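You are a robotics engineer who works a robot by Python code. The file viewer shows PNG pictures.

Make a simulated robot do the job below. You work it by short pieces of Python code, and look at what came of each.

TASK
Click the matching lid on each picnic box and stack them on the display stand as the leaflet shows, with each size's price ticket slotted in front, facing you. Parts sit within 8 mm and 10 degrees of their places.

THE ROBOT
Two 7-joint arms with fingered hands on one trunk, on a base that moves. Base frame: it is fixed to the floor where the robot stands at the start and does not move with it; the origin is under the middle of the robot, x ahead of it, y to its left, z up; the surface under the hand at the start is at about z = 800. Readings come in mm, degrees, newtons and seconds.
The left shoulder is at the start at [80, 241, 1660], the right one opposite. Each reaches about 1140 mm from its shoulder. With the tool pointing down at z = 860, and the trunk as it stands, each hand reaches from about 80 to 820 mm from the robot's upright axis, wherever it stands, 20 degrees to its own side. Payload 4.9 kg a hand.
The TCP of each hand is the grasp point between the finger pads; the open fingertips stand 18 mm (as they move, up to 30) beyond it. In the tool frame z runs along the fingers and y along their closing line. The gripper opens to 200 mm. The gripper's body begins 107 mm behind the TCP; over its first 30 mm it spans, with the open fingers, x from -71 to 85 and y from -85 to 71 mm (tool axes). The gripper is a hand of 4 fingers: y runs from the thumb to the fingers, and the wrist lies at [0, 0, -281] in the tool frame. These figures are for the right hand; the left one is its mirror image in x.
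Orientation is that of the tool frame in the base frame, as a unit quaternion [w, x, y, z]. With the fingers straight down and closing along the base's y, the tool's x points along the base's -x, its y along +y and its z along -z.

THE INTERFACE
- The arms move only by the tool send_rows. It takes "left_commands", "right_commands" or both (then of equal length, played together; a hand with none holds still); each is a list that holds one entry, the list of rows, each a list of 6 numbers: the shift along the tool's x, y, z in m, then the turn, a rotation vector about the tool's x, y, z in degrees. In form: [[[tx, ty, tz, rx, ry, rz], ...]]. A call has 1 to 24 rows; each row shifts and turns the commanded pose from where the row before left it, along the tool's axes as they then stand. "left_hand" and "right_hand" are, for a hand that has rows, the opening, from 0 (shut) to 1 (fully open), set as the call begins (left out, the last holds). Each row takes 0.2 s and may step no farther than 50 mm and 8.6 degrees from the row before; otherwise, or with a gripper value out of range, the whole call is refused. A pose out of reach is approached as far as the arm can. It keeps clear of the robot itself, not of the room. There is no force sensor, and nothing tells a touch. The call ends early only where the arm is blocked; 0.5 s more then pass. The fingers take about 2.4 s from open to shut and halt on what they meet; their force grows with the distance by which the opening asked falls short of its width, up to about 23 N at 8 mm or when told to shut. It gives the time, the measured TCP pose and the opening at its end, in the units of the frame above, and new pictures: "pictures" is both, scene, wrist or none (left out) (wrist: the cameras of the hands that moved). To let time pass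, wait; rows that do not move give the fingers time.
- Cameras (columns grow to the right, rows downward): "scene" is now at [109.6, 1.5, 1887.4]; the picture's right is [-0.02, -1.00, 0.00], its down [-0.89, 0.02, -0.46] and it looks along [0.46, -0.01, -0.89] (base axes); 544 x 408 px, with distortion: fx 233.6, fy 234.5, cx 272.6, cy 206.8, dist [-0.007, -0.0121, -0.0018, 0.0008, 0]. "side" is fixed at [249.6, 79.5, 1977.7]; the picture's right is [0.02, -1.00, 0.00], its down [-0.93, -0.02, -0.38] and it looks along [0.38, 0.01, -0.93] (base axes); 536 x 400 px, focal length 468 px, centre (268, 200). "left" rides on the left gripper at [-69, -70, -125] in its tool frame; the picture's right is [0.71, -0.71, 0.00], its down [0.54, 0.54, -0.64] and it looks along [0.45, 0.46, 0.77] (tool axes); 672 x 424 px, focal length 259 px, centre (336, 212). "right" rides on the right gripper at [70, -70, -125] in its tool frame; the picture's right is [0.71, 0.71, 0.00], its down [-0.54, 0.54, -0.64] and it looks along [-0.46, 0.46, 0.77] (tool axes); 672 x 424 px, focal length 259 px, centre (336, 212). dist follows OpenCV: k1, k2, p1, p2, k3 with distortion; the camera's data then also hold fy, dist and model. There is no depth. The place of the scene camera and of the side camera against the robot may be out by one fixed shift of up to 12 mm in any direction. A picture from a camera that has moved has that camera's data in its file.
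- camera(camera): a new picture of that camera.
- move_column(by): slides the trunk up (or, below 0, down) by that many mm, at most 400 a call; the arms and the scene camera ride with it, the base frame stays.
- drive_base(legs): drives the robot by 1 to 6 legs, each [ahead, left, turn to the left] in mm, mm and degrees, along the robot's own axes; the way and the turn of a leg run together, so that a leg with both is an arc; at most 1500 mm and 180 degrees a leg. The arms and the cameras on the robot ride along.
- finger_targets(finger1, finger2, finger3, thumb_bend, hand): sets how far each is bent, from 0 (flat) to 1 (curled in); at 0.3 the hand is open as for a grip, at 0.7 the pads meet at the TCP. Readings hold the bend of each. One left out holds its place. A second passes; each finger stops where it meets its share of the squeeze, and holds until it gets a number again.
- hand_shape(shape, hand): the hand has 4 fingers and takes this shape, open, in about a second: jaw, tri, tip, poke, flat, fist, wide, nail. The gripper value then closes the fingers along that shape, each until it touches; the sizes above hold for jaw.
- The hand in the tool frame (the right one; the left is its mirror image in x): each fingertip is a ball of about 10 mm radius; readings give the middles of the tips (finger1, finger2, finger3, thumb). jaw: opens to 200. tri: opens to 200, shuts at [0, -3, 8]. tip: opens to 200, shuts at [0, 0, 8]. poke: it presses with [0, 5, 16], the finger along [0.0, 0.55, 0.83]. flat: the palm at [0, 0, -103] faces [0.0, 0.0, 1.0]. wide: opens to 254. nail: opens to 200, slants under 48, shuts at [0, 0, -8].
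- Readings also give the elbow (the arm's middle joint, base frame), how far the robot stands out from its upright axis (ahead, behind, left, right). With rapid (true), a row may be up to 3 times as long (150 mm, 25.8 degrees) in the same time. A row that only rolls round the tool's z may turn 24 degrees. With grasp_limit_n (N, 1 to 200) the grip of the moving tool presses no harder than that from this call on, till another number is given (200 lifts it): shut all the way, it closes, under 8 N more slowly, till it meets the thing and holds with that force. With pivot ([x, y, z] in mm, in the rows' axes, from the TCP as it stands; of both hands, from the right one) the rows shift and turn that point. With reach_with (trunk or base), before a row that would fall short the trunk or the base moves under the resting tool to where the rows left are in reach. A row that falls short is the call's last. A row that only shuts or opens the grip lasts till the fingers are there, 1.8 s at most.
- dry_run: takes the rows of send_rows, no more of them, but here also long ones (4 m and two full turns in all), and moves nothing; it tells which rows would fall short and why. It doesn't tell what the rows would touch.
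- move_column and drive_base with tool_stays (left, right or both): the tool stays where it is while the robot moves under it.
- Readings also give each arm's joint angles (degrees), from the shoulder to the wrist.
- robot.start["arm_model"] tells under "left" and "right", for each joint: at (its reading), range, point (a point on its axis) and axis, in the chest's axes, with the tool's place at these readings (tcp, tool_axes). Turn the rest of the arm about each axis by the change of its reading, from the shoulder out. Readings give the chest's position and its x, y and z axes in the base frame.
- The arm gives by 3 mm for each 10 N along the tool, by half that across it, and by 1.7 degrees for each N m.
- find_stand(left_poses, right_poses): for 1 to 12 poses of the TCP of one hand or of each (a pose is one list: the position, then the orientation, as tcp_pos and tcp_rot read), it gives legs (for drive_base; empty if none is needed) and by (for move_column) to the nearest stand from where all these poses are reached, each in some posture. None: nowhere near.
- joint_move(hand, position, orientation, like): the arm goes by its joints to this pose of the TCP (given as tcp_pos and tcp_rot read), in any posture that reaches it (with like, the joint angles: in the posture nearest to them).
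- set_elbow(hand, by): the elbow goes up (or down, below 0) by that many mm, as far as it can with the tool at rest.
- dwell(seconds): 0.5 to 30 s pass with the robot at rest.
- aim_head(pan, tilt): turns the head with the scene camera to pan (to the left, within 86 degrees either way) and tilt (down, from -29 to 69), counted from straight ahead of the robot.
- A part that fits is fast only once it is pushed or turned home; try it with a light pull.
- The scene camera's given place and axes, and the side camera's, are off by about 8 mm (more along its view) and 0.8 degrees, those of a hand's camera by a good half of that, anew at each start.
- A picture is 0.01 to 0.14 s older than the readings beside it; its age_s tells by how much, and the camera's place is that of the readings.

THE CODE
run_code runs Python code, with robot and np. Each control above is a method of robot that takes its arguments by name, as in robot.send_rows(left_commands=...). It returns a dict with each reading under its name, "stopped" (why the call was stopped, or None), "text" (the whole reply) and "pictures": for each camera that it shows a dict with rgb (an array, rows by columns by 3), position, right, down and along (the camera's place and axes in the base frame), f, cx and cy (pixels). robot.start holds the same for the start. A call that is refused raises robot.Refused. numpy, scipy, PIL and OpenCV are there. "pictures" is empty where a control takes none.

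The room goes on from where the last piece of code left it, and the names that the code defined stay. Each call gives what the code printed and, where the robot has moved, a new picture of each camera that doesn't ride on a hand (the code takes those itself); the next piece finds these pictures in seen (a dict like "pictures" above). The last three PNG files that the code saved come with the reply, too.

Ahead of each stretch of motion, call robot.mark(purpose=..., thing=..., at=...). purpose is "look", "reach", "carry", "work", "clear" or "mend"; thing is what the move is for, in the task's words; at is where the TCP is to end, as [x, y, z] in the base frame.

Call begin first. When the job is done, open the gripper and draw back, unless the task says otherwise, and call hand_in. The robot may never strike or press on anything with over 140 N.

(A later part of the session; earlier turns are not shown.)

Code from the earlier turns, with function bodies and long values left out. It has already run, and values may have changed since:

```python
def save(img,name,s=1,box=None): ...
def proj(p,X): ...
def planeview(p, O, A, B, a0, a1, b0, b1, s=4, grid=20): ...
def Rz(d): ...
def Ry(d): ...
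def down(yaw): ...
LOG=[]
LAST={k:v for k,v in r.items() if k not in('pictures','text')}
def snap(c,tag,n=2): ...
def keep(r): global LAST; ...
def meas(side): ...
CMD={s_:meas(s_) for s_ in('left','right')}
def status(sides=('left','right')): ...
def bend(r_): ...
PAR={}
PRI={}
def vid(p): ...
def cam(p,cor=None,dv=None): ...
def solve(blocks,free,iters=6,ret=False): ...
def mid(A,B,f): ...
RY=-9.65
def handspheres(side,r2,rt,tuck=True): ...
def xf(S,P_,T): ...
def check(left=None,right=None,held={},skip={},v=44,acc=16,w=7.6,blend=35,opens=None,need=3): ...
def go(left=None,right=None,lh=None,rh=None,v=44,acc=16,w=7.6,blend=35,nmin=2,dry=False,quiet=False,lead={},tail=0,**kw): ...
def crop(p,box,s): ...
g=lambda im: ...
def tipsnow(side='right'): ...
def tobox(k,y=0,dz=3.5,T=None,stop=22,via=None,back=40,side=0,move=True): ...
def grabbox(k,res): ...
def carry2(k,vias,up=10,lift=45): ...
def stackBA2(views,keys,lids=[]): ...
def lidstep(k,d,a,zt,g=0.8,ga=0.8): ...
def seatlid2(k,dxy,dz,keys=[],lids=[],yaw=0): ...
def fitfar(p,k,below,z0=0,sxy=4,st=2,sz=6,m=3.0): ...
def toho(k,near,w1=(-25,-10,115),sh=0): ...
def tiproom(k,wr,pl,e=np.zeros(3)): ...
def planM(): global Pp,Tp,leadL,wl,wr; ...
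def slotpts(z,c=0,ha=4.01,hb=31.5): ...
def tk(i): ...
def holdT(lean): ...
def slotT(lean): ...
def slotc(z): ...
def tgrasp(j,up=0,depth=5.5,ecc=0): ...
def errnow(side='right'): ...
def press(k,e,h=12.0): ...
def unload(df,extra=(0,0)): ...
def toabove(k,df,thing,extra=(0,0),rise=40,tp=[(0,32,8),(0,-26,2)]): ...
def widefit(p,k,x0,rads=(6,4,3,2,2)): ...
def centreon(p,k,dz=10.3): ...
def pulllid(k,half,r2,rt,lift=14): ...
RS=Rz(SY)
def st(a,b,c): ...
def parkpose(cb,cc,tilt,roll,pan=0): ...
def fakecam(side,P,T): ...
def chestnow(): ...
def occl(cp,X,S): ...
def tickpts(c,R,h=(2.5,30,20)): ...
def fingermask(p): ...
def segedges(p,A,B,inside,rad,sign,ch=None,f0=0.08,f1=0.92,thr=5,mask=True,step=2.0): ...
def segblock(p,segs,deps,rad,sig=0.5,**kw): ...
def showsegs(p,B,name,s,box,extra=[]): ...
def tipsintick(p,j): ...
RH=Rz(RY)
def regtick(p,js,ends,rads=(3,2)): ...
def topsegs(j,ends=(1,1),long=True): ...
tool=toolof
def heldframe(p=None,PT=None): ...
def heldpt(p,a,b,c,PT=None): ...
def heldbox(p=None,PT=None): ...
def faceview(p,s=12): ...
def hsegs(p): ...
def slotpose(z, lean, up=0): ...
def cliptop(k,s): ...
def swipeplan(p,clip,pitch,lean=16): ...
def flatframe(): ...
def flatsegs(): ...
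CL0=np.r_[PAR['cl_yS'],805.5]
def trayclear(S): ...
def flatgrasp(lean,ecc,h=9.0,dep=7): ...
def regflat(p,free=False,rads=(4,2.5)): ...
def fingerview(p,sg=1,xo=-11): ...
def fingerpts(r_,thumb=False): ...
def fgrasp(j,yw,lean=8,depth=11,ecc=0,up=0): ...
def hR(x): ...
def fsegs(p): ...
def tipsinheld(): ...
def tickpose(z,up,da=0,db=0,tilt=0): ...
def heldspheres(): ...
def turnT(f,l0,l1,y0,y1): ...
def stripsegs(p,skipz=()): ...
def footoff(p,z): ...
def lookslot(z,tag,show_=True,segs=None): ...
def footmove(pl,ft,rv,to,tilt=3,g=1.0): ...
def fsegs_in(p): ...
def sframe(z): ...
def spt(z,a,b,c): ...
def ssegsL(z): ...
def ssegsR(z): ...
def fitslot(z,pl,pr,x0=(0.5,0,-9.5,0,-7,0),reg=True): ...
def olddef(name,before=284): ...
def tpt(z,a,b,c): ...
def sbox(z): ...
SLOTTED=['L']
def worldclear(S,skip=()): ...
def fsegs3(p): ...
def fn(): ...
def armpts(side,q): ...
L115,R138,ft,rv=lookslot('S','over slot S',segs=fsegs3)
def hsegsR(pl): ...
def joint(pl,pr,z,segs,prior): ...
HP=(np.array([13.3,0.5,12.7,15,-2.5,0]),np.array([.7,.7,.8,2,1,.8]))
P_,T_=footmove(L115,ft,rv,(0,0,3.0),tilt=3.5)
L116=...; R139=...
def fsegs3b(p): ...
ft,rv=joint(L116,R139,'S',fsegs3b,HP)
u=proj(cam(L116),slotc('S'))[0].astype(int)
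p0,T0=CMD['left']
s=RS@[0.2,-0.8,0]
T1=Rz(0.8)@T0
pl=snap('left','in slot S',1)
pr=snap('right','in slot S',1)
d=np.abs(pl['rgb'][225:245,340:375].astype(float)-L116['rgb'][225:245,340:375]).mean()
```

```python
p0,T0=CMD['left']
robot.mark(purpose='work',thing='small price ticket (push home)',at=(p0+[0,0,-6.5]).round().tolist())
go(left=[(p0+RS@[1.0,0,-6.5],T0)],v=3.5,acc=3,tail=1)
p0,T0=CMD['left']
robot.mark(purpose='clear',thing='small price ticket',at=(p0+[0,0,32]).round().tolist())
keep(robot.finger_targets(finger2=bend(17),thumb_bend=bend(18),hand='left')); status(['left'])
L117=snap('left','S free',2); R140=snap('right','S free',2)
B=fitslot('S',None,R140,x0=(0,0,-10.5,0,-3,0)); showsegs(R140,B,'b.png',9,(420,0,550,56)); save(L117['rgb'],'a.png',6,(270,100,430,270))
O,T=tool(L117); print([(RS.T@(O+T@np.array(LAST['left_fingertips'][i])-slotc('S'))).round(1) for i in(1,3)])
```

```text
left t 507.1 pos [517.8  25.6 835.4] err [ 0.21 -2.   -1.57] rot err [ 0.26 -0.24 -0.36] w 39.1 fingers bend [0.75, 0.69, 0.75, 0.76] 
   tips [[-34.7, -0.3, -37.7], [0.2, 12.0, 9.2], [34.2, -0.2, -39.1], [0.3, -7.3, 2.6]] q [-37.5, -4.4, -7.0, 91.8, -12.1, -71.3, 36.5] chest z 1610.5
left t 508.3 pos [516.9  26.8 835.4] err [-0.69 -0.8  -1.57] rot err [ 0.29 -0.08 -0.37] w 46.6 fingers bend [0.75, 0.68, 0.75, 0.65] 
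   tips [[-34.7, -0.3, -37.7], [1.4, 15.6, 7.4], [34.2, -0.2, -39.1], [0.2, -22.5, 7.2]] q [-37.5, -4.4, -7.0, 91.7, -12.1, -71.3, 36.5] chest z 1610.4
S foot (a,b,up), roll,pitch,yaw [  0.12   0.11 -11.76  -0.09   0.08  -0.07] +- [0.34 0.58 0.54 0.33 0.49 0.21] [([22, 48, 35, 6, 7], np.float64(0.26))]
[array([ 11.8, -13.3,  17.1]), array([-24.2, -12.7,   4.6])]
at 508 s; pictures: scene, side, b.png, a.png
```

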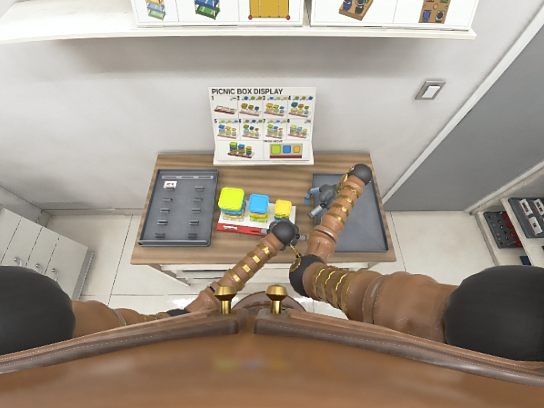

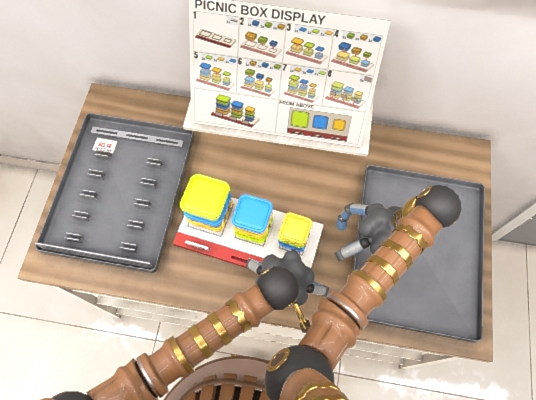

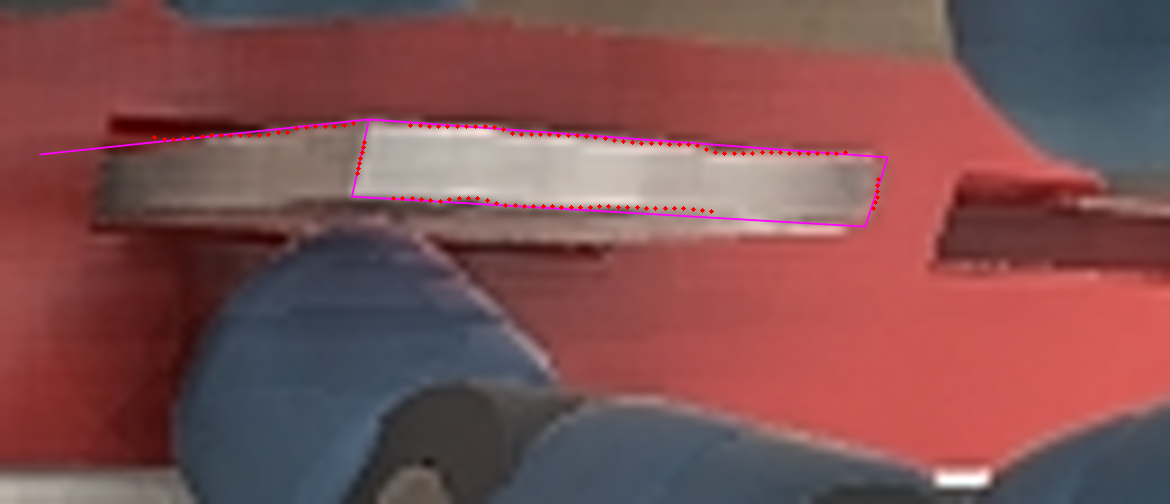

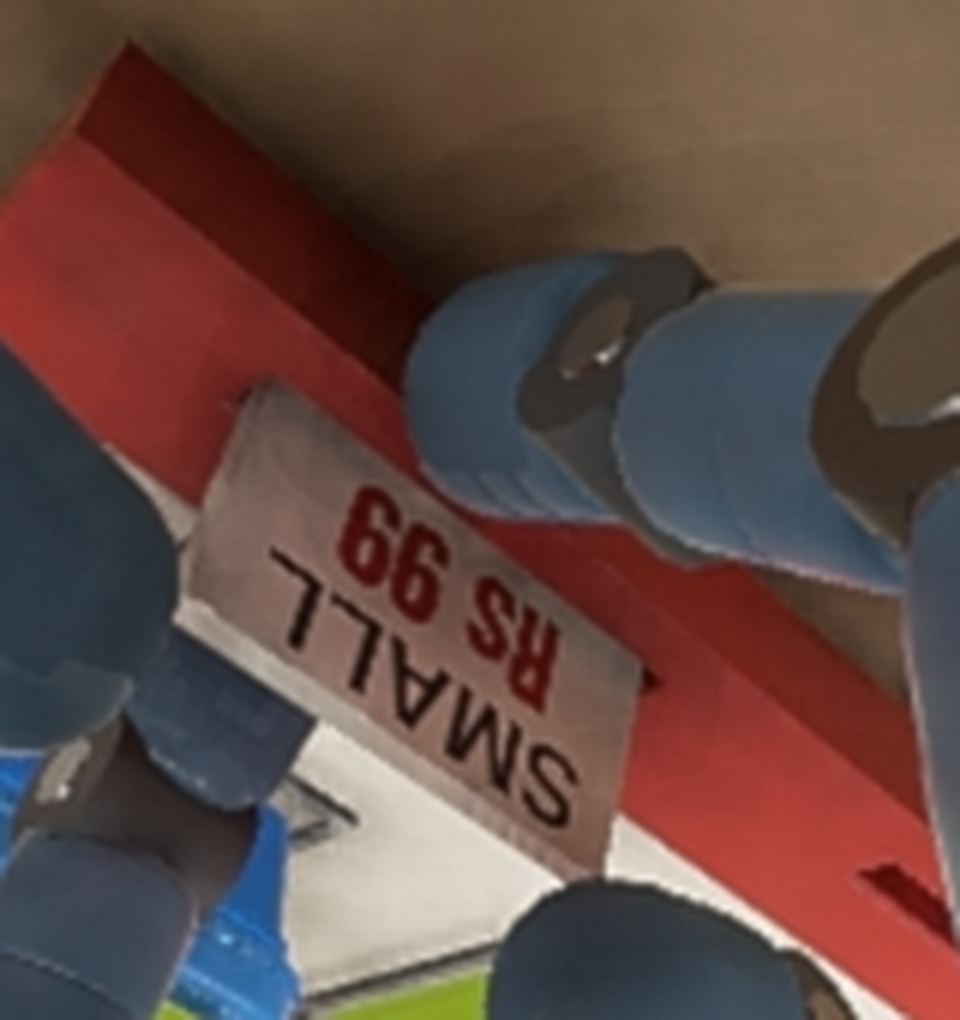

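```python
SLOTTED[:]=['L','S']
for p in LOG:
    if p['tag'] in('ho3 gL','ho3 yS') and p['cam'] in('left','right'):
        O,T=tool(p); print(p['tag'],p['cam'],O.round(),'x',T[:,0].round(2),'y',T[:,1].round(2),'z',T[:,2].round(2),p['r'][p['cam']+'_joint angles'])
print(PAR['flat'],RH.T@(PAR['flat'][:3]-CL0))
Lh=[p for p in LOG if p['tag']=='ho3 gL']; print([p['cam'] for p in Lh])
Ls=[p for p in LOG if p['cam'] in('side','scene') and 'ho' in p['tag']]; print([(p['tag'],p['cam']) for p in Ls])
save(Lh[0]['rgb'],'a.png',2)
```

```text
ho3 yS left [ 610.  182. 1075.] x [0.93 0.35 0.01] y [ 0.   -0.03  1.  ] z [ 0.35 -0.93 -0.03] [0.9, -16.7, 11.4, 100.2, 93.6, -71.5, -96.7]
ho3 yS right [ 650.  166. 1081.] x [-0.33  0.91  0.25] y [0.94 0.34 0.01] z [-0.08  0.24 -0.97] [-72.4, 36.3, 66.9, 95.4, -20.9, -114.4, -26.5]
ho3 gL left [ 593.  190. 1074.] x [0.93 0.36 0.01] y [-0.01 -0.01  1.  ] z [ 0.36 -0.93 -0.  ] [-0.9, -18.8, 13.1, 100.2, 96.9, -71.4, -99.4]
ho3 gL right [ 638.  164. 1072.] x [-0.3   0.91  0.27] y [ 0.94  0.34 -0.1 ] z [-0.18  0.23 -0.96] [-74.3, 46.8, 79.6, 91.4, -36.7, -112.4, -35.7]
[894.78 549.69 809.07 -10.72   0.99   1.2 ] [33.71 10.74  3.57]
['left', 'right']
[('ho bS', 'side')]
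at 508 s; pictures: a.png
```

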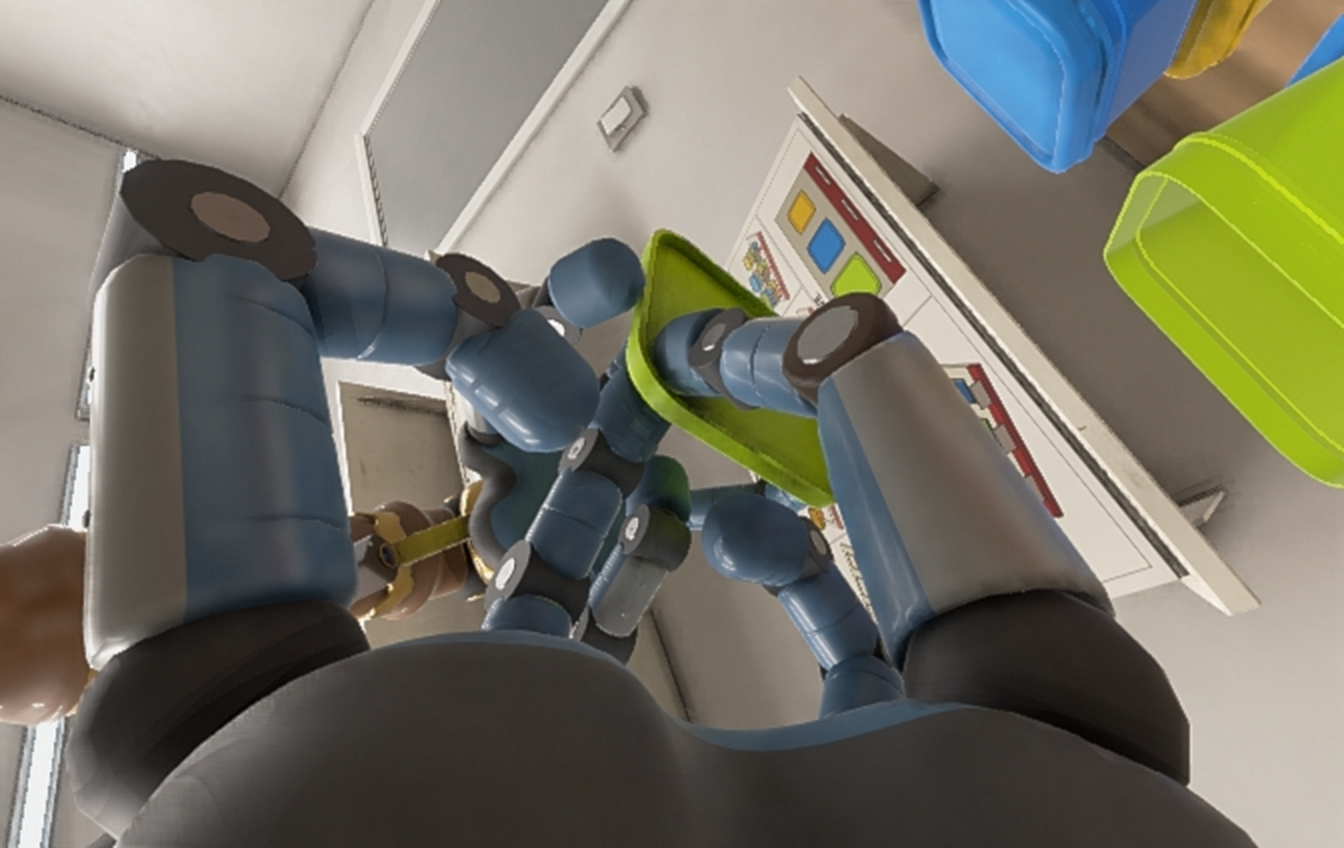

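```python
PAR['flat'][2]=810.45; PAR['flat'][4:]=0
def dragpose(a,b,h,lean=14,th=(0,-20,7)):
    T=Rz(RY)@Ry(-lean)@down(0); return CL0+RH@[a,b,5+h]-T@np.array(th,float),T
for a,b in((42,11),(42,-10),(42,-58),(-2,-91)):
    P_,T_=dragpose(a,b,8.5); print(a,b,P_.round(),trayclear(xf(handspheres('left',16,20),P_,T_)))
p0,T0=CMD['left']; el=np.array([1.5,-3.2,3.0]); Pd,Td=dragpose(42,11,32)
ld=[(p0+[0,0,6],T0),(p0+[0,0,18],T0),(p0+RS@[-1,0,33],T0)]
wl=[(p0+RS@[-25,12,58],T0),(np.array([500,200,925]),T0),(np.array([545,390,925]),mid(T0,Td,0.4)),(Pd-el+RH@[-90,-10,45],Td),(Pd-el,Td)]
sv=CMD['left']; CMD['left']=ld[-1]; print(check(left=wl,blend=30,opens={'left':[16,22],'right':[57,60]},v=47)); CMD['left']=sv
go(left=wl+[(Pd-el-[0,0,24],Td)],blend=30,v=47,lead={'left':ld},dry=True)
```

```text
42 11 [920. 546. 831.] {'clip00': (-0.4, 33), 'holder': (3.7, 0), 'floor': (2.0, 24)}
42 -10 [917. 525. 831.] {'clip00': (-0.4, 33), 'holder': (3.7, 0), 'floor': (2.0, 24)}
42 -58 [909. 478. 831.] {'holder': (3.7, 0), 'floor': (2.0, 24)}
-2 -91 [860. 452. 831.] {'floor': (2.0, 24)}
20 rows {'left': (15.5, 'tS', 0.5), 'hands': (55.9, '((81), (57))', 0.5)}
True
23 rows: in reach
at 508 s; pictures: scene, side
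```

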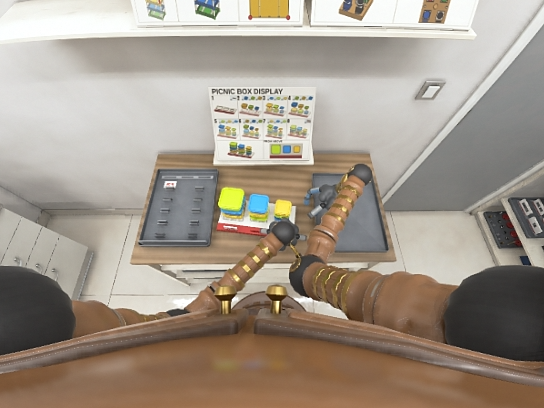

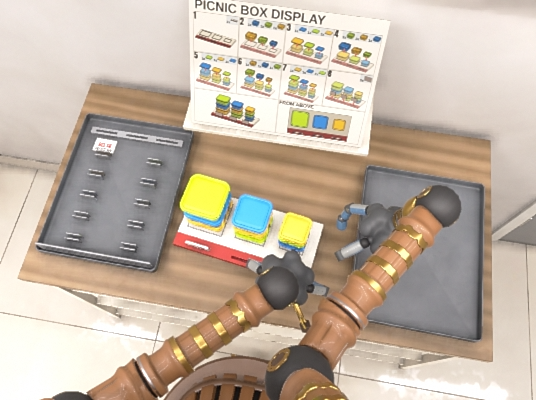

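```python
Pd,Td=dragpose(46,11,30,13.5); Td=Rz(0.4)@Td
wl=[(p0+RS@[-25,12,58],T0),(np.array([500,200,925]),T0),(np.array([545,390,925]),mid(T0,Td,0.4)),(Pd-el+RH@[-90,-10,45],Td),(Pd-el,Td)]
robot.mark(purpose='mend',thing='medium price ticket (slide it clear of the clip)',at=dragpose(46,11,9)[0].round().tolist())
go(left=wl,blend=30,v=47,lead={'left':ld},tail=1)
L118=snap('left','over flat 3',2); R141=snap('right','two in',2)
PRI[vid(L118)]=(np.zeros(6),np.array([1.5,1.5,1,.1,.1,.1])); b=regflat(L118); showsegs(L118,[b],'a.png',2,(0,0,672,424))
for z in'LS': B=fitslot(z,None,R141,x0=PAR['s'+z],reg=(z=='L'))
save(R141['rgb'],'b.png',4,(380,0,672,120))
```

```text
left t 514.3 pos [923.9 543.9 850.1] err [ 0.9  -4.2   1.12] rot err [ 0.15 -0.21 -0.45] w 44.2 fingers bend [0.75, 0.67, 0.75, 0.67] 
   tips [[-34.7, -0.3, -37.7], [-0.4, 16.6, 7.8], [34.2, -0.2, -39.1], [0.2, -16.9, 5.8]] q [6.3, 40.2, 45.4, 39.2, -20.1, -60.8, -37.9] chest z 1611.6
dv [ 3.23  2.96 -2.45  0.03  0.04  0.  ] [21 27  2 34] 0.32 tool-cmd [ 4.96 -1.15 -0.89]
tips from ticket centre/floor [array([51.08,  3.48, 38.91]), array([18.04,  3.39, 32.97])]
L foot (a,b,up), roll,pitch,yaw [  0.28  -0.03 -11.24   0.46  -5.83  -0.02] +- [0.44 0.6  0.45 0.52 0.67 0.34] [([28, 25, 23, 4, 5], np.float64(0.11))]
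S foot (a,b,up), roll,pitch,yaw [  0.27  -0.05 -11.35   0.31   0.27   0.15] +- [0.33 0.58 0.54 0.33 0.47 0.18] [([21, 49, 48, 6, 7], np.float64(0.16))]
at 514 s; pictures: scene, side, a.png, b.png
```

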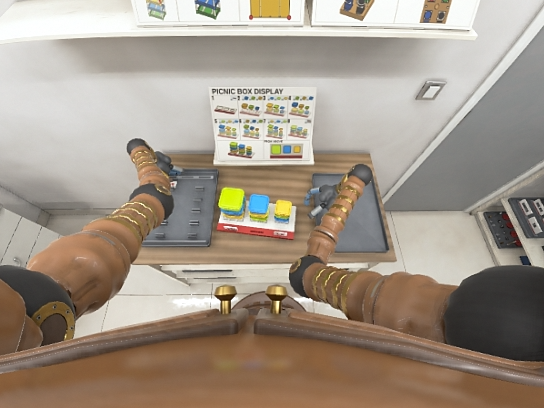

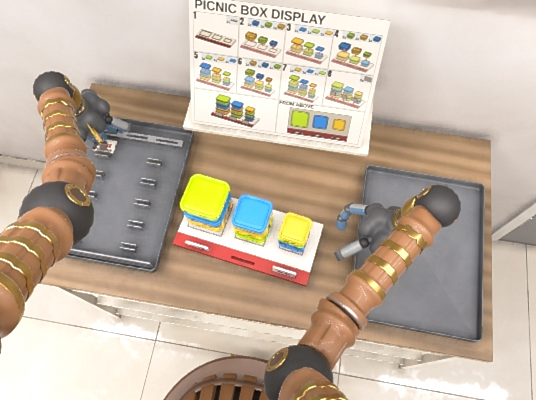

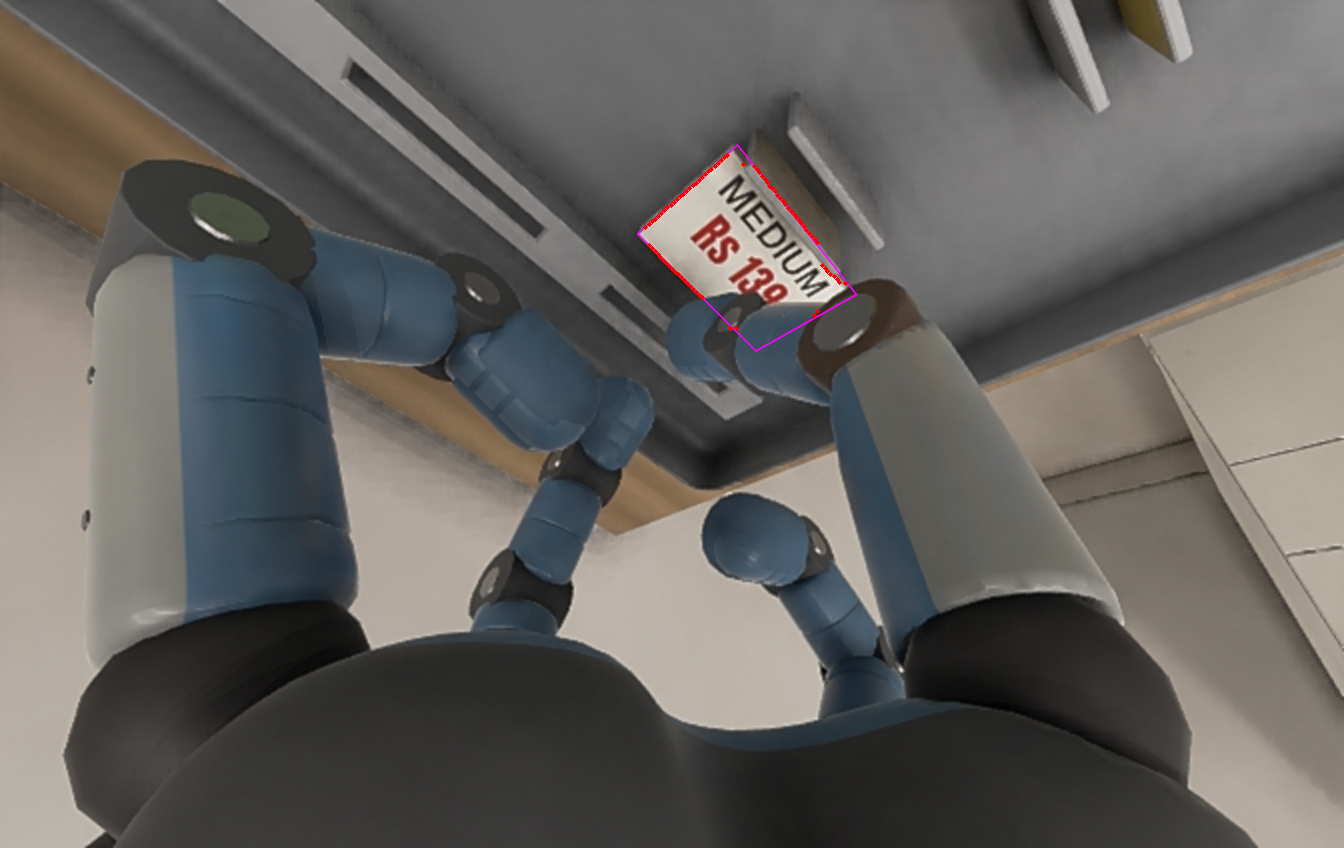

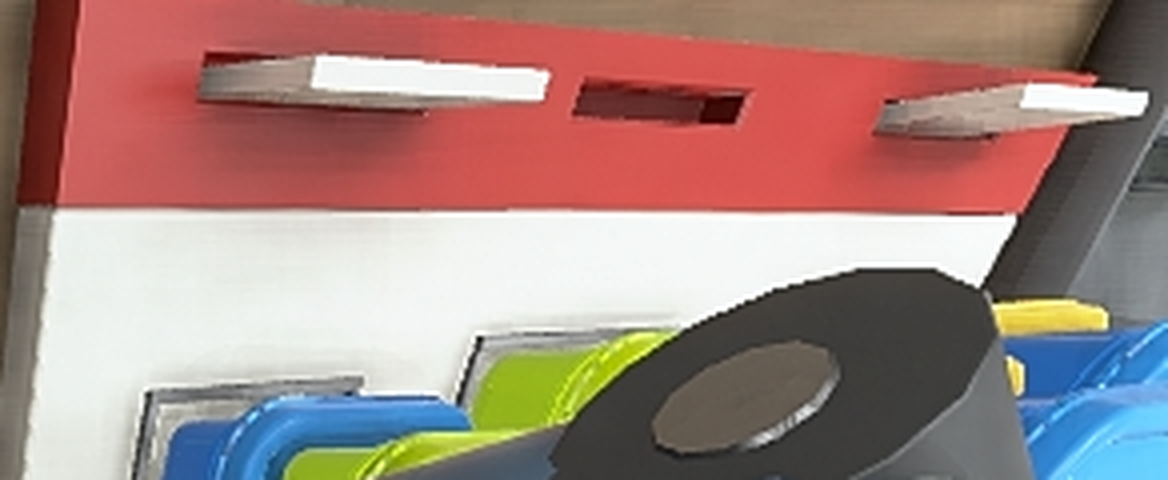

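```python
import inspect
status()
p=snap('left','m0'); save(p['rgb'],'a.png',2)
q=snap('side','m0'); save(q['rgb'],'b.png',2)
q2=snap('scene','m0'); save(q2['rgb'],'c.png',2)
print(len(LOG), PAR['flat'],PAR['tdim'],CL0,RH)
```

```text
left t 514.3 pos [923.9 543.9 850.1] err [ 0.9  -4.2   1.12] rot err [ 0.15 -0.21 -0.45] w 44.2 fingers bend [0.75, 0.67, 0.75, 0.67] 
   tips [[-34.7, -0.3, -37.7], [-0.4, 16.6, 7.8], [34.2, -0.2, -39.1], [0.2, -16.9, 5.8]] q [6.3, 40.2, 45.4, 39.2, -20.1, -60.8, -37.9] chest z 1611.6
right t 514.3 pos [ 572.6 -130.9  902.7] err [ 2.1   1.48 -0.09] rot err [-0.22 -0.27 -0.03] w 68.8 fingers bend [0.75, 0.51, 0.75, 0.5] 
   tips [[34.9, 0.0, -38.6], [0.0, 57.4, 7.6], [-34.7, 0.3, -38.9], [0.0, -59.9, 7.9]] q [-56.5, 23.3, 89.9, 89.9, -5.7, -106.1, -70.5] chest z 1611.6
340 [894.78 549.69 810.45 -10.72   0.     0.  ] [ 2.46 29.83 20.  ] [859.75 544.75 805.5 ] [[ 0.99  0.17  0.  ]
 [-0.17  0.99 -0.  ]
 [-0.    0.    1.  ]]
at 514 s; pictures: a.png, b.png, c.png
```

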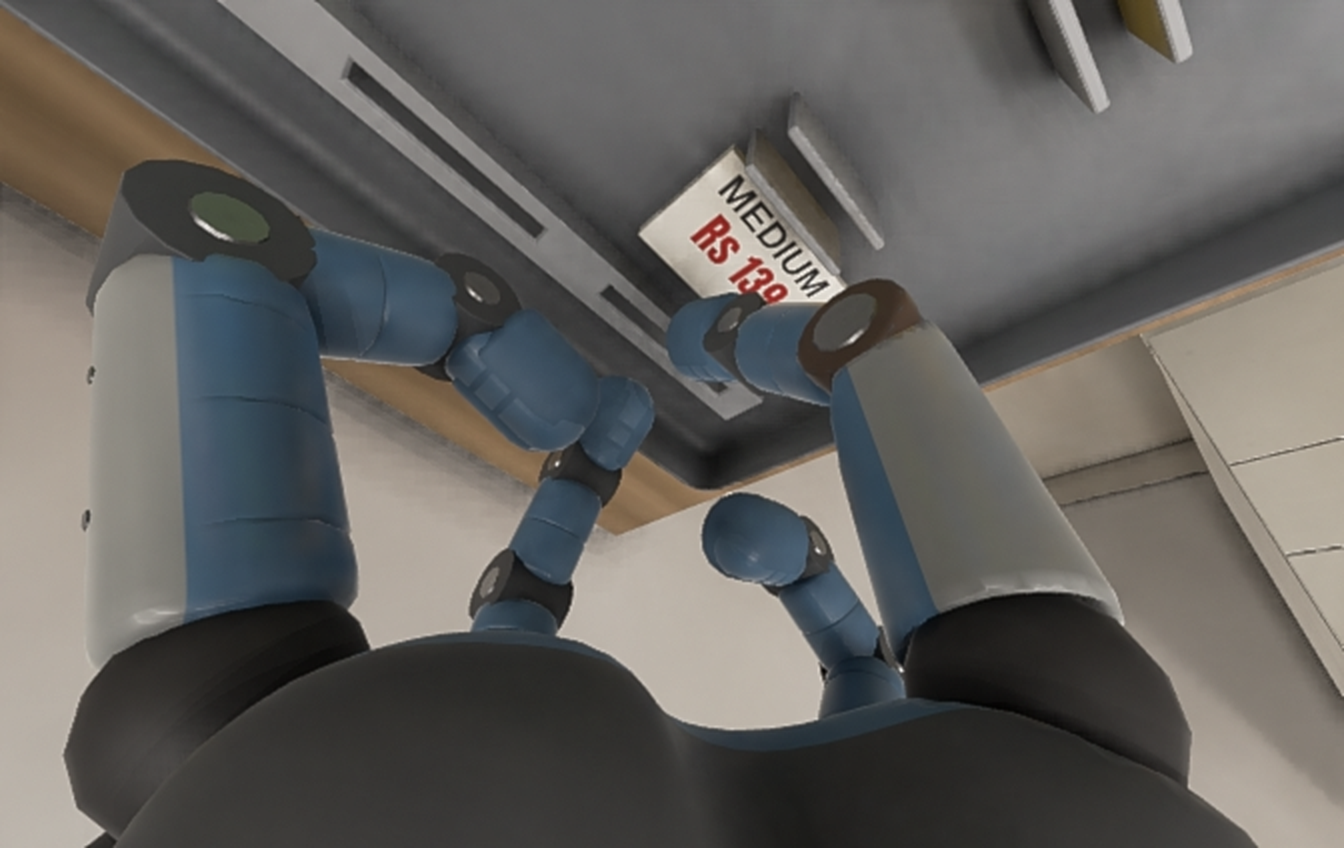

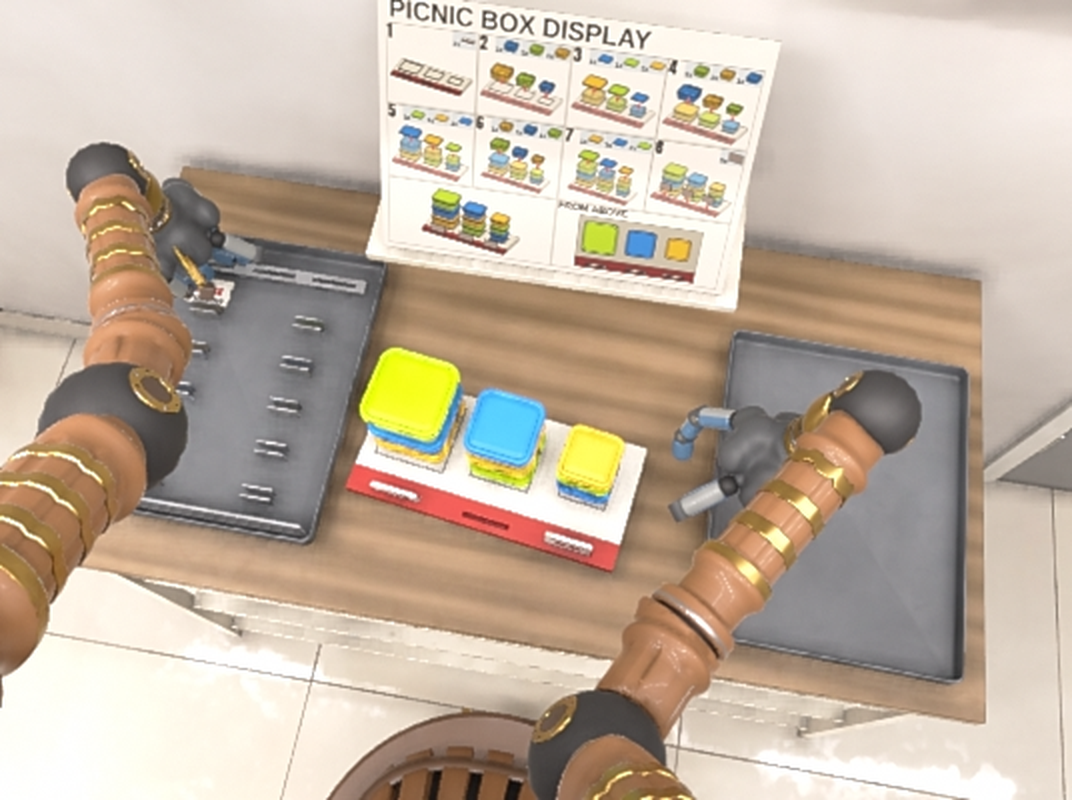

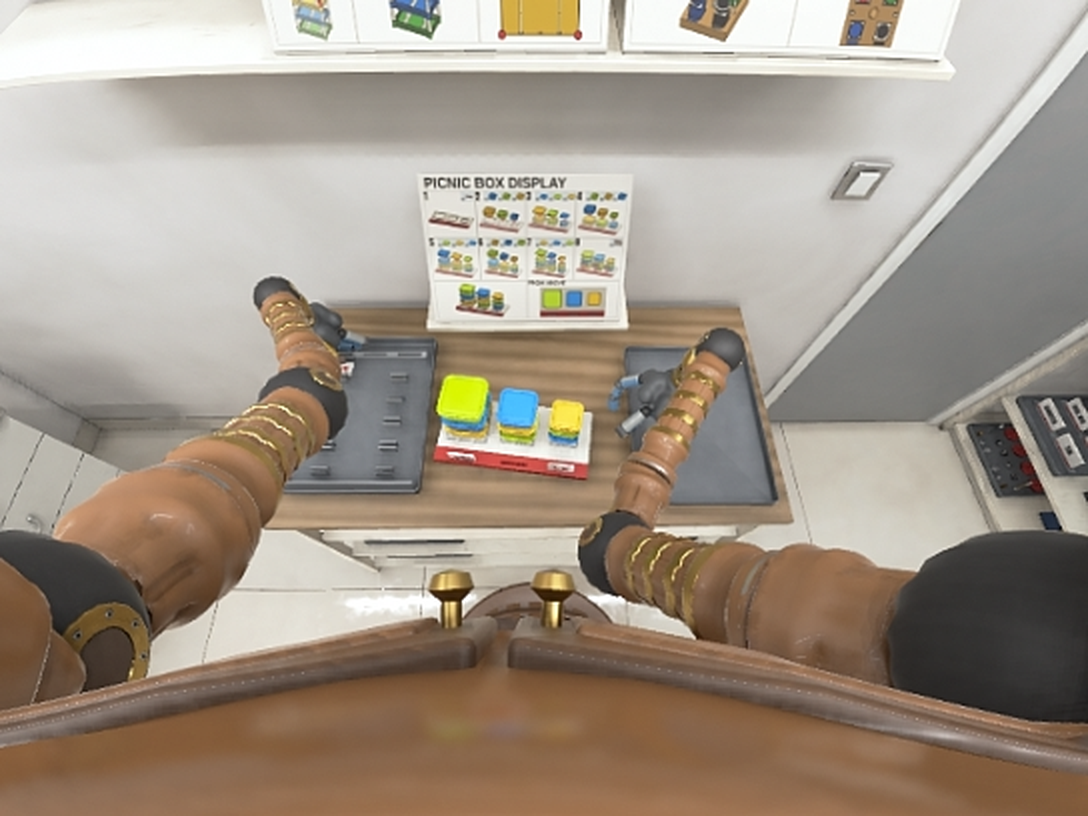

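```python
def tiptray(side='left'):
    P_,T=meas(side); return [((P_+T@np.array(LAST[side+'_fingertips'][i])-CL0)@RH).round(1) for i in range(4)]
print(tiptray())
TH=(0,-16.9,5.8)
e=errnow('left')
P_,T=dragpose(47,11,8.6,14,TH)
print(trayclear(xf(handspheres('left',16.6,16.9),P_,T)))
robot.mark(purpose='mend',thing='MEDIUM price ticket',at=[float(x) for x in P_])
go(left=[(P_-e*[1,1,0.6],T)],v=12,acc=6)
print(tiptray())
p=snap('left','m1'); save(p['rgb'],'a.png',4,(270,30,470,230))
```

```text
[array([ 54.1, -24.9,  81. ]), array([81.4,  9.5, 40.9]), array([54. , 44. , 82.7]), array([48.3, 10.2, 35. ])]
{'clip00': (1.7, 34), 'holder': (2.1, 0), 'floor': (1.0, 24)}
left t 515.5 pos [923.6 545.2 830. ] err [ 1.79 -4.2   1.86] rot err [-0.02 -0.1  -0.24] w 42.2 fingers bend [0.75, 0.67, 0.75, 0.67] 
   tips [[-34.7, -0.3, -37.7], [-0.4, 16.6, 7.8], [34.2, -0.2, -39.1], [1.0, -15.2, 5.7]] q [9.4, 41.6, 44.6, 32.2, -20.9, -56.0, -38.1] chest z 1611.6
[array([ 53.3, -23.5,  61. ]), array([80.9, 10.7, 21. ]), array([53.3, 45.4, 62.4]), array([49.5, 12.2, 15.3])]
at 516 s; pictures: scene, side, a.png
```

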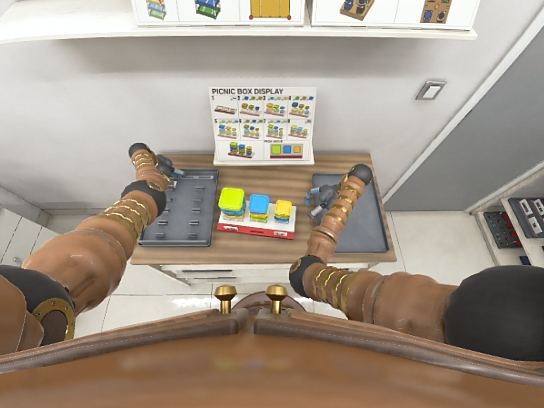

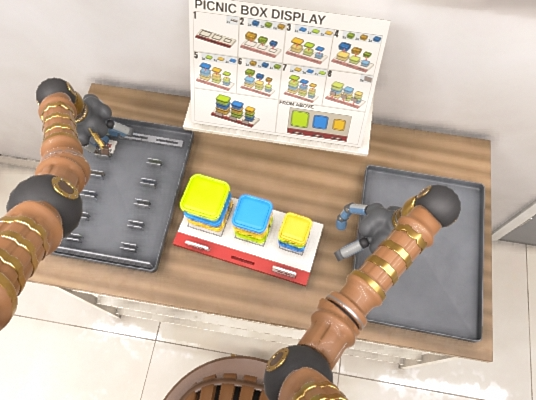

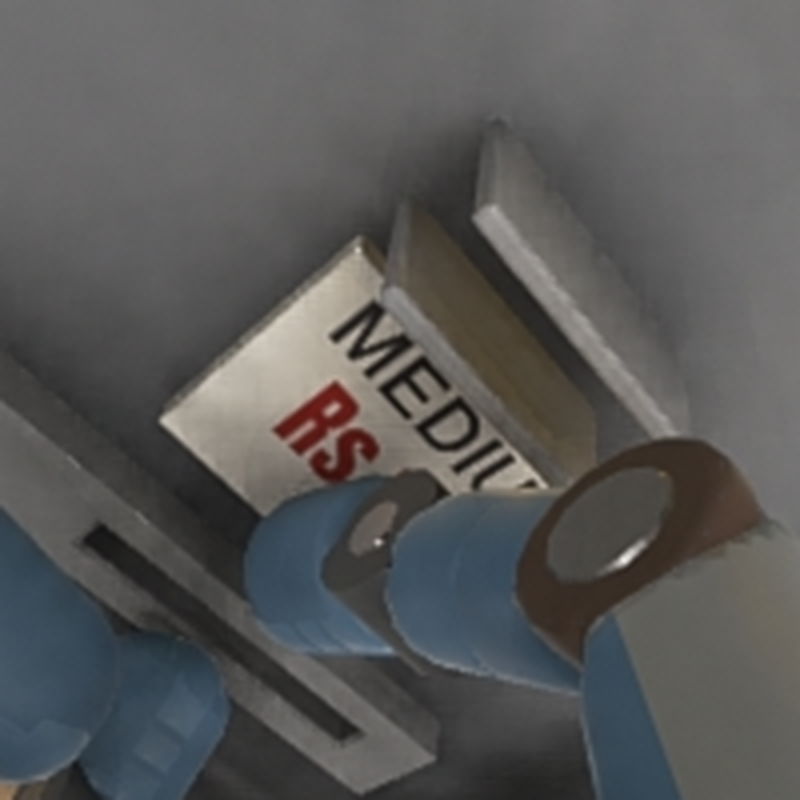

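```python
P_,T=CMD['left']
P1=P_+RH@[-1.5,-32,-0.3]
robot.mark(purpose='mend',thing='MEDIUM price ticket',at=[float(x) for x in P1])
go(left=[(P1,T)],v=9,acc=5)
print(tiptray())
p=snap('left','m2'); save(p['rgb'],'a.png',4,(270,30,470,230))
q=snap('side','m2'); save(q['rgb'],'b.png',6,(60,100,200,200))
```

```text
left t 517.0 pos [915.1 515.2 828.3] err [ 0.13 -2.9   0.46] rot err [ 0.14 -0.11 -0.22] w 41.8 fingers bend [0.75, 0.67, 0.75, 0.66] 
   tips [[-34.7, -0.3, -37.7], [-0.4, 16.6, 7.8], [34.2, -0.2, -39.1], [0.4, -15.6, 4.0]] q [4.2, 38.5, 45.0, 38.6, -19.0, -58.3, -36.4] chest z 1611.6
[array([ 49.9, -54.6,  59.2]), array([ 77.5, -20.3,  19.3]), array([49.9, 14.3, 60.8]), array([ 45.4, -19.4,  15.1])]
at 517 s; pictures: scene, side, a.png, b.png
```

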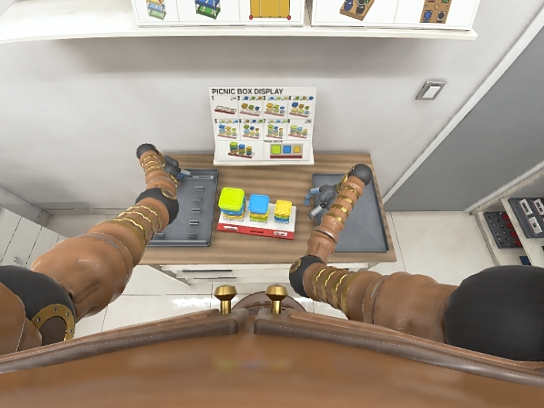

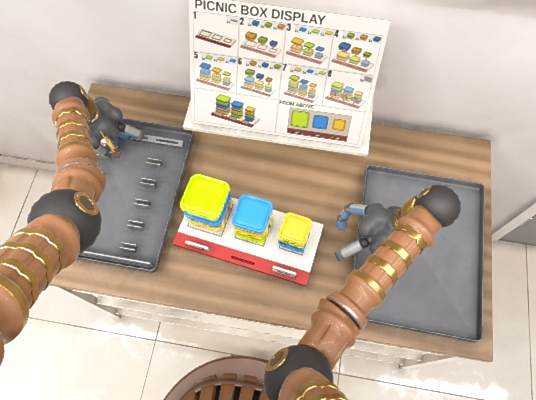

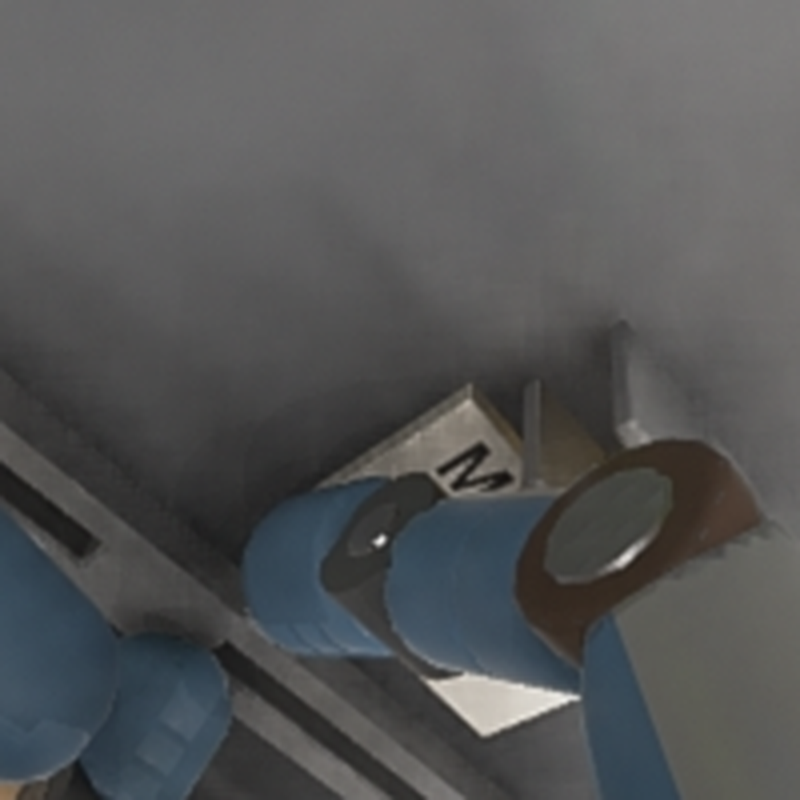

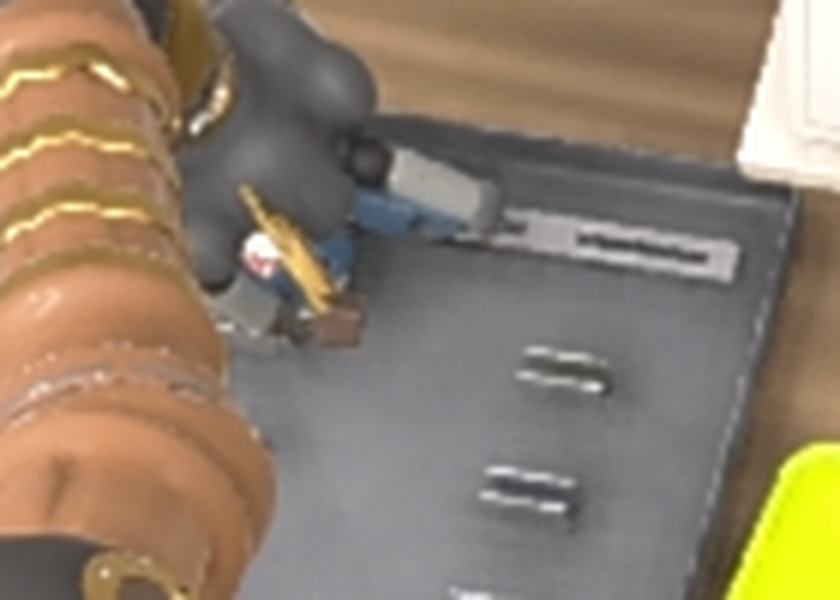

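```python
def trayview(p,h=5,a0=-40,a1=100,b0=-120,b1=70,s=5,name='a.png'):
    # image right=-b, image down=-a
    im=planeview(cam(p),CL0+[0,0,h],-RH[:,1],-RH[:,0],-b1,-b0,-a1,-a0,s,10); save(im,name)
trayview(LOG[-2],5,-20,90,-70,60,7,'a.png')
trayview([x for x in LOG if x.get('tag')=='m1'][0],5,-20,90,-70,60,7,'b.png')
```

```text
at 517 s; pictures: a.png, b.png
```

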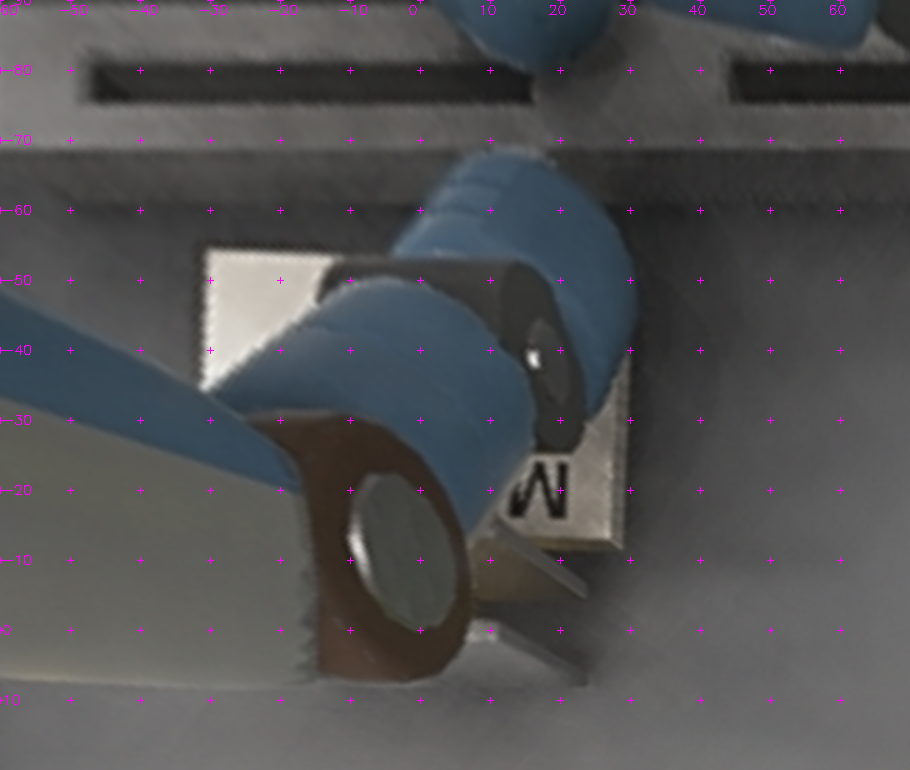

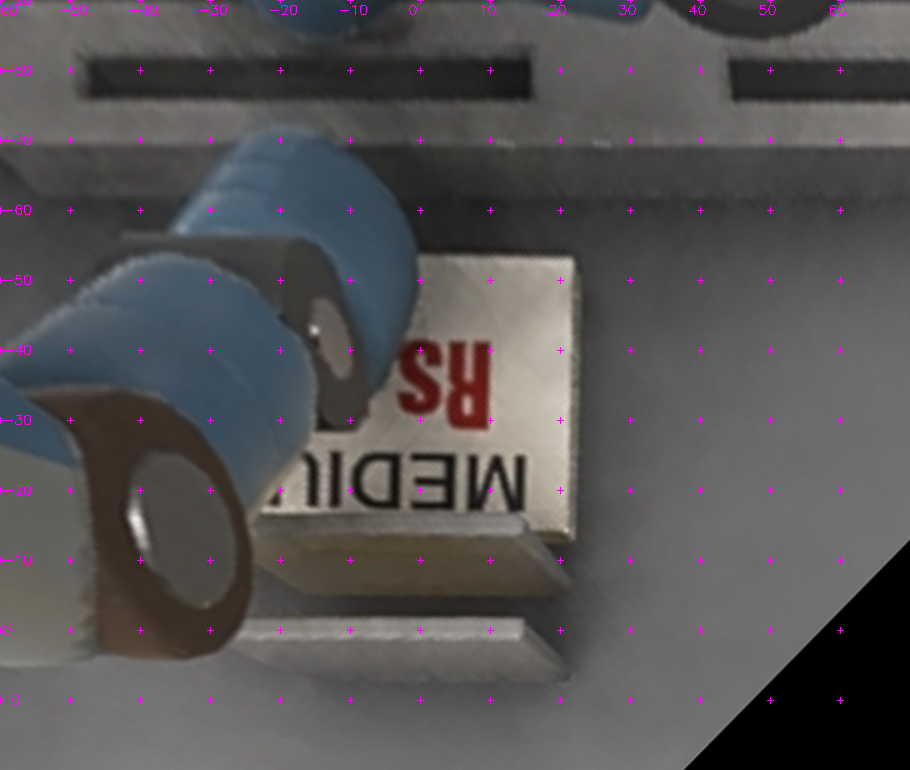

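```python
P_,T=CMD['left']
Pa=P_+RH@[0,0,-0.9]; P1=P_+RH@[0,-8,-0.9]
robot.mark(purpose='mend',thing='MEDIUM price ticket',at=[float(x) for x in P1])
go(left=[(P1,T)],v=3,acc=3,lead={'left':[(Pa,T)]})
print(tiptray())
p=snap('left','m3'); trayview(p,5,-20,90,-70,60,7,'a.png')
```

```text
left t 518.3 pos [916.4 506.9 829.7] err [ 2.77 -3.31  2.76] rot err [ 0.14 -0.11 -0.22] w 43.0 fingers bend [0.75, 0.68, 0.75, 0.67] 
   tips [[-34.7, -0.3, -37.7], [0.8, 15.9, 8.4], [34.2, -0.2, -39.1], [-0.3, -15.7, 5.4]] q [3.2, 38.1, 45.0, 39.3, -18.8, -58.6, -35.7] chest z 1611.6
[array([ 52.6, -62.6,  60.6]), array([ 79.7, -27.1,  19.9]), array([52.6,  6.3, 62.2]), array([ 48.3, -28. ,  15.1])]
at 518 s; pictures: scene, side, a.png
```

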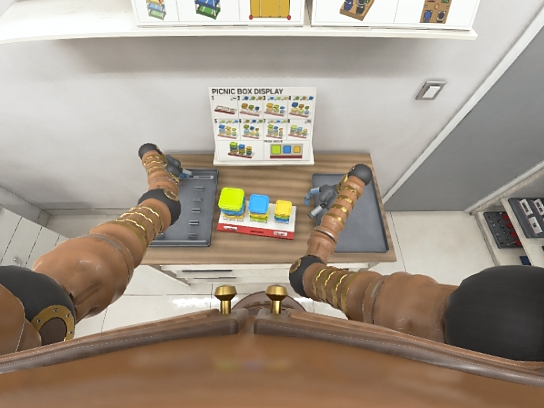

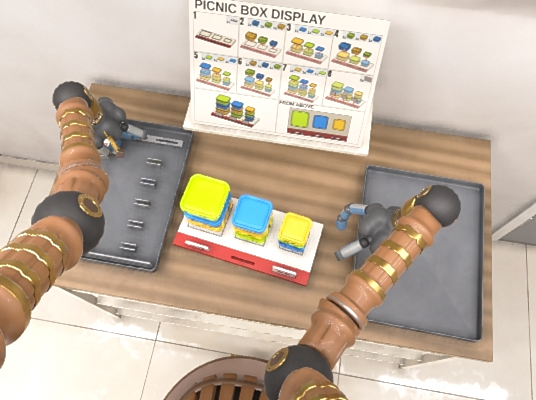

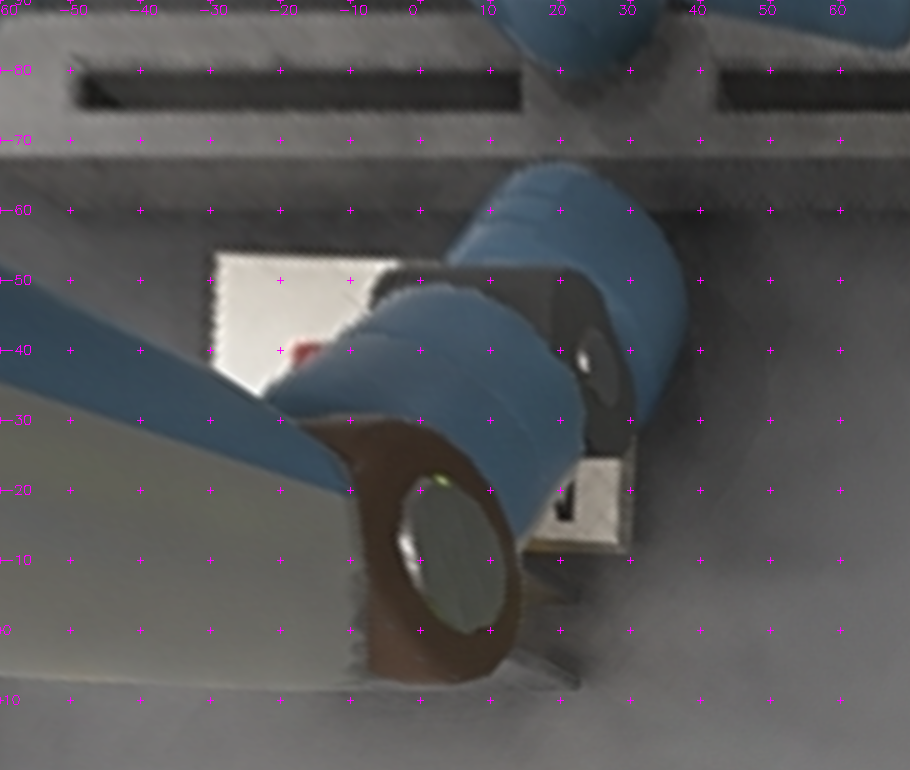

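```python
e=np.array([1.5,-3.4,1.3])
P0,T0=CMD['left']
PK=(0,-0.5,7.7)
def pokepose(a,b,z,lean=12,yaw=0):
    T=Rz(RY+yaw)@Ry(-lean)@down(0); return CL0+RH@[a,b,z]-T@np.array(PK,float),T
P1,T1=pokepose(45,44,38)
W=[(P0+[0,0,17],T0),(P1-e,T1)]
print(P0,P1-e)
if go(left=W,dry=True):
    robot.mark(purpose='mend',thing='MEDIUM price ticket',at=[float(x) for x in P1])
    go(left=W,v=26,acc=10,blend=12)
    r=keep(robot.hand_shape(shape='poke',hand='left')); status(['left']); print(tiptray())
    p=snap('left','m4'); trayview(p,5,-20,90,-70,60,7,'a.png'); save(p['rgb'],'b.png',2)
```

```text
[913.63 510.21 826.94] [908.89 584.17 849.84]
4 rows: in reach
left t 520.1 pos [911.8 582.3 853.6] err [ 2.91 -1.87  3.76] rot err [-0.03 -0.3  -0.38] w 43.7 fingers bend [0.75, 0.67, 0.75, 0.67] 
   tips [[-34.7, -0.3, -37.7], [-0.3, 16.8, 9.7], [34.2, -0.2, -39.1], [-0.7, -16.7, 6.5]] q [10.2, 40.4, 43.6, 39.0, -19.4, -63.0, -40.8] chest z 1611.6
left t 521.0 pos [911.8 582.4 853.6] err [ 2.91 -1.77  3.76] rot err [-0.03 -0.3  -0.38] w 0.0 poke bend [0.75, 0.75, 0.75, 0.81] 
   tips [[-34.7, -0.3, -37.7], [-1.0, 33.3, -38.1], [34.2, -0.2, -39.1], [0.3, 0.1, 8.4]] q [10.2, 40.4, 43.6, 39.0, -19.4, -63.0, -40.8] chest z 1611.6
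[array([36.4, 11.2, 84.9]), array([69.4, 44.7, 92.4]), array([36.7, 80.1, 86.3]), array([46.9, 46.1, 39.9])]
at 521 s; pictures: scene, side, a.png, b.png
```

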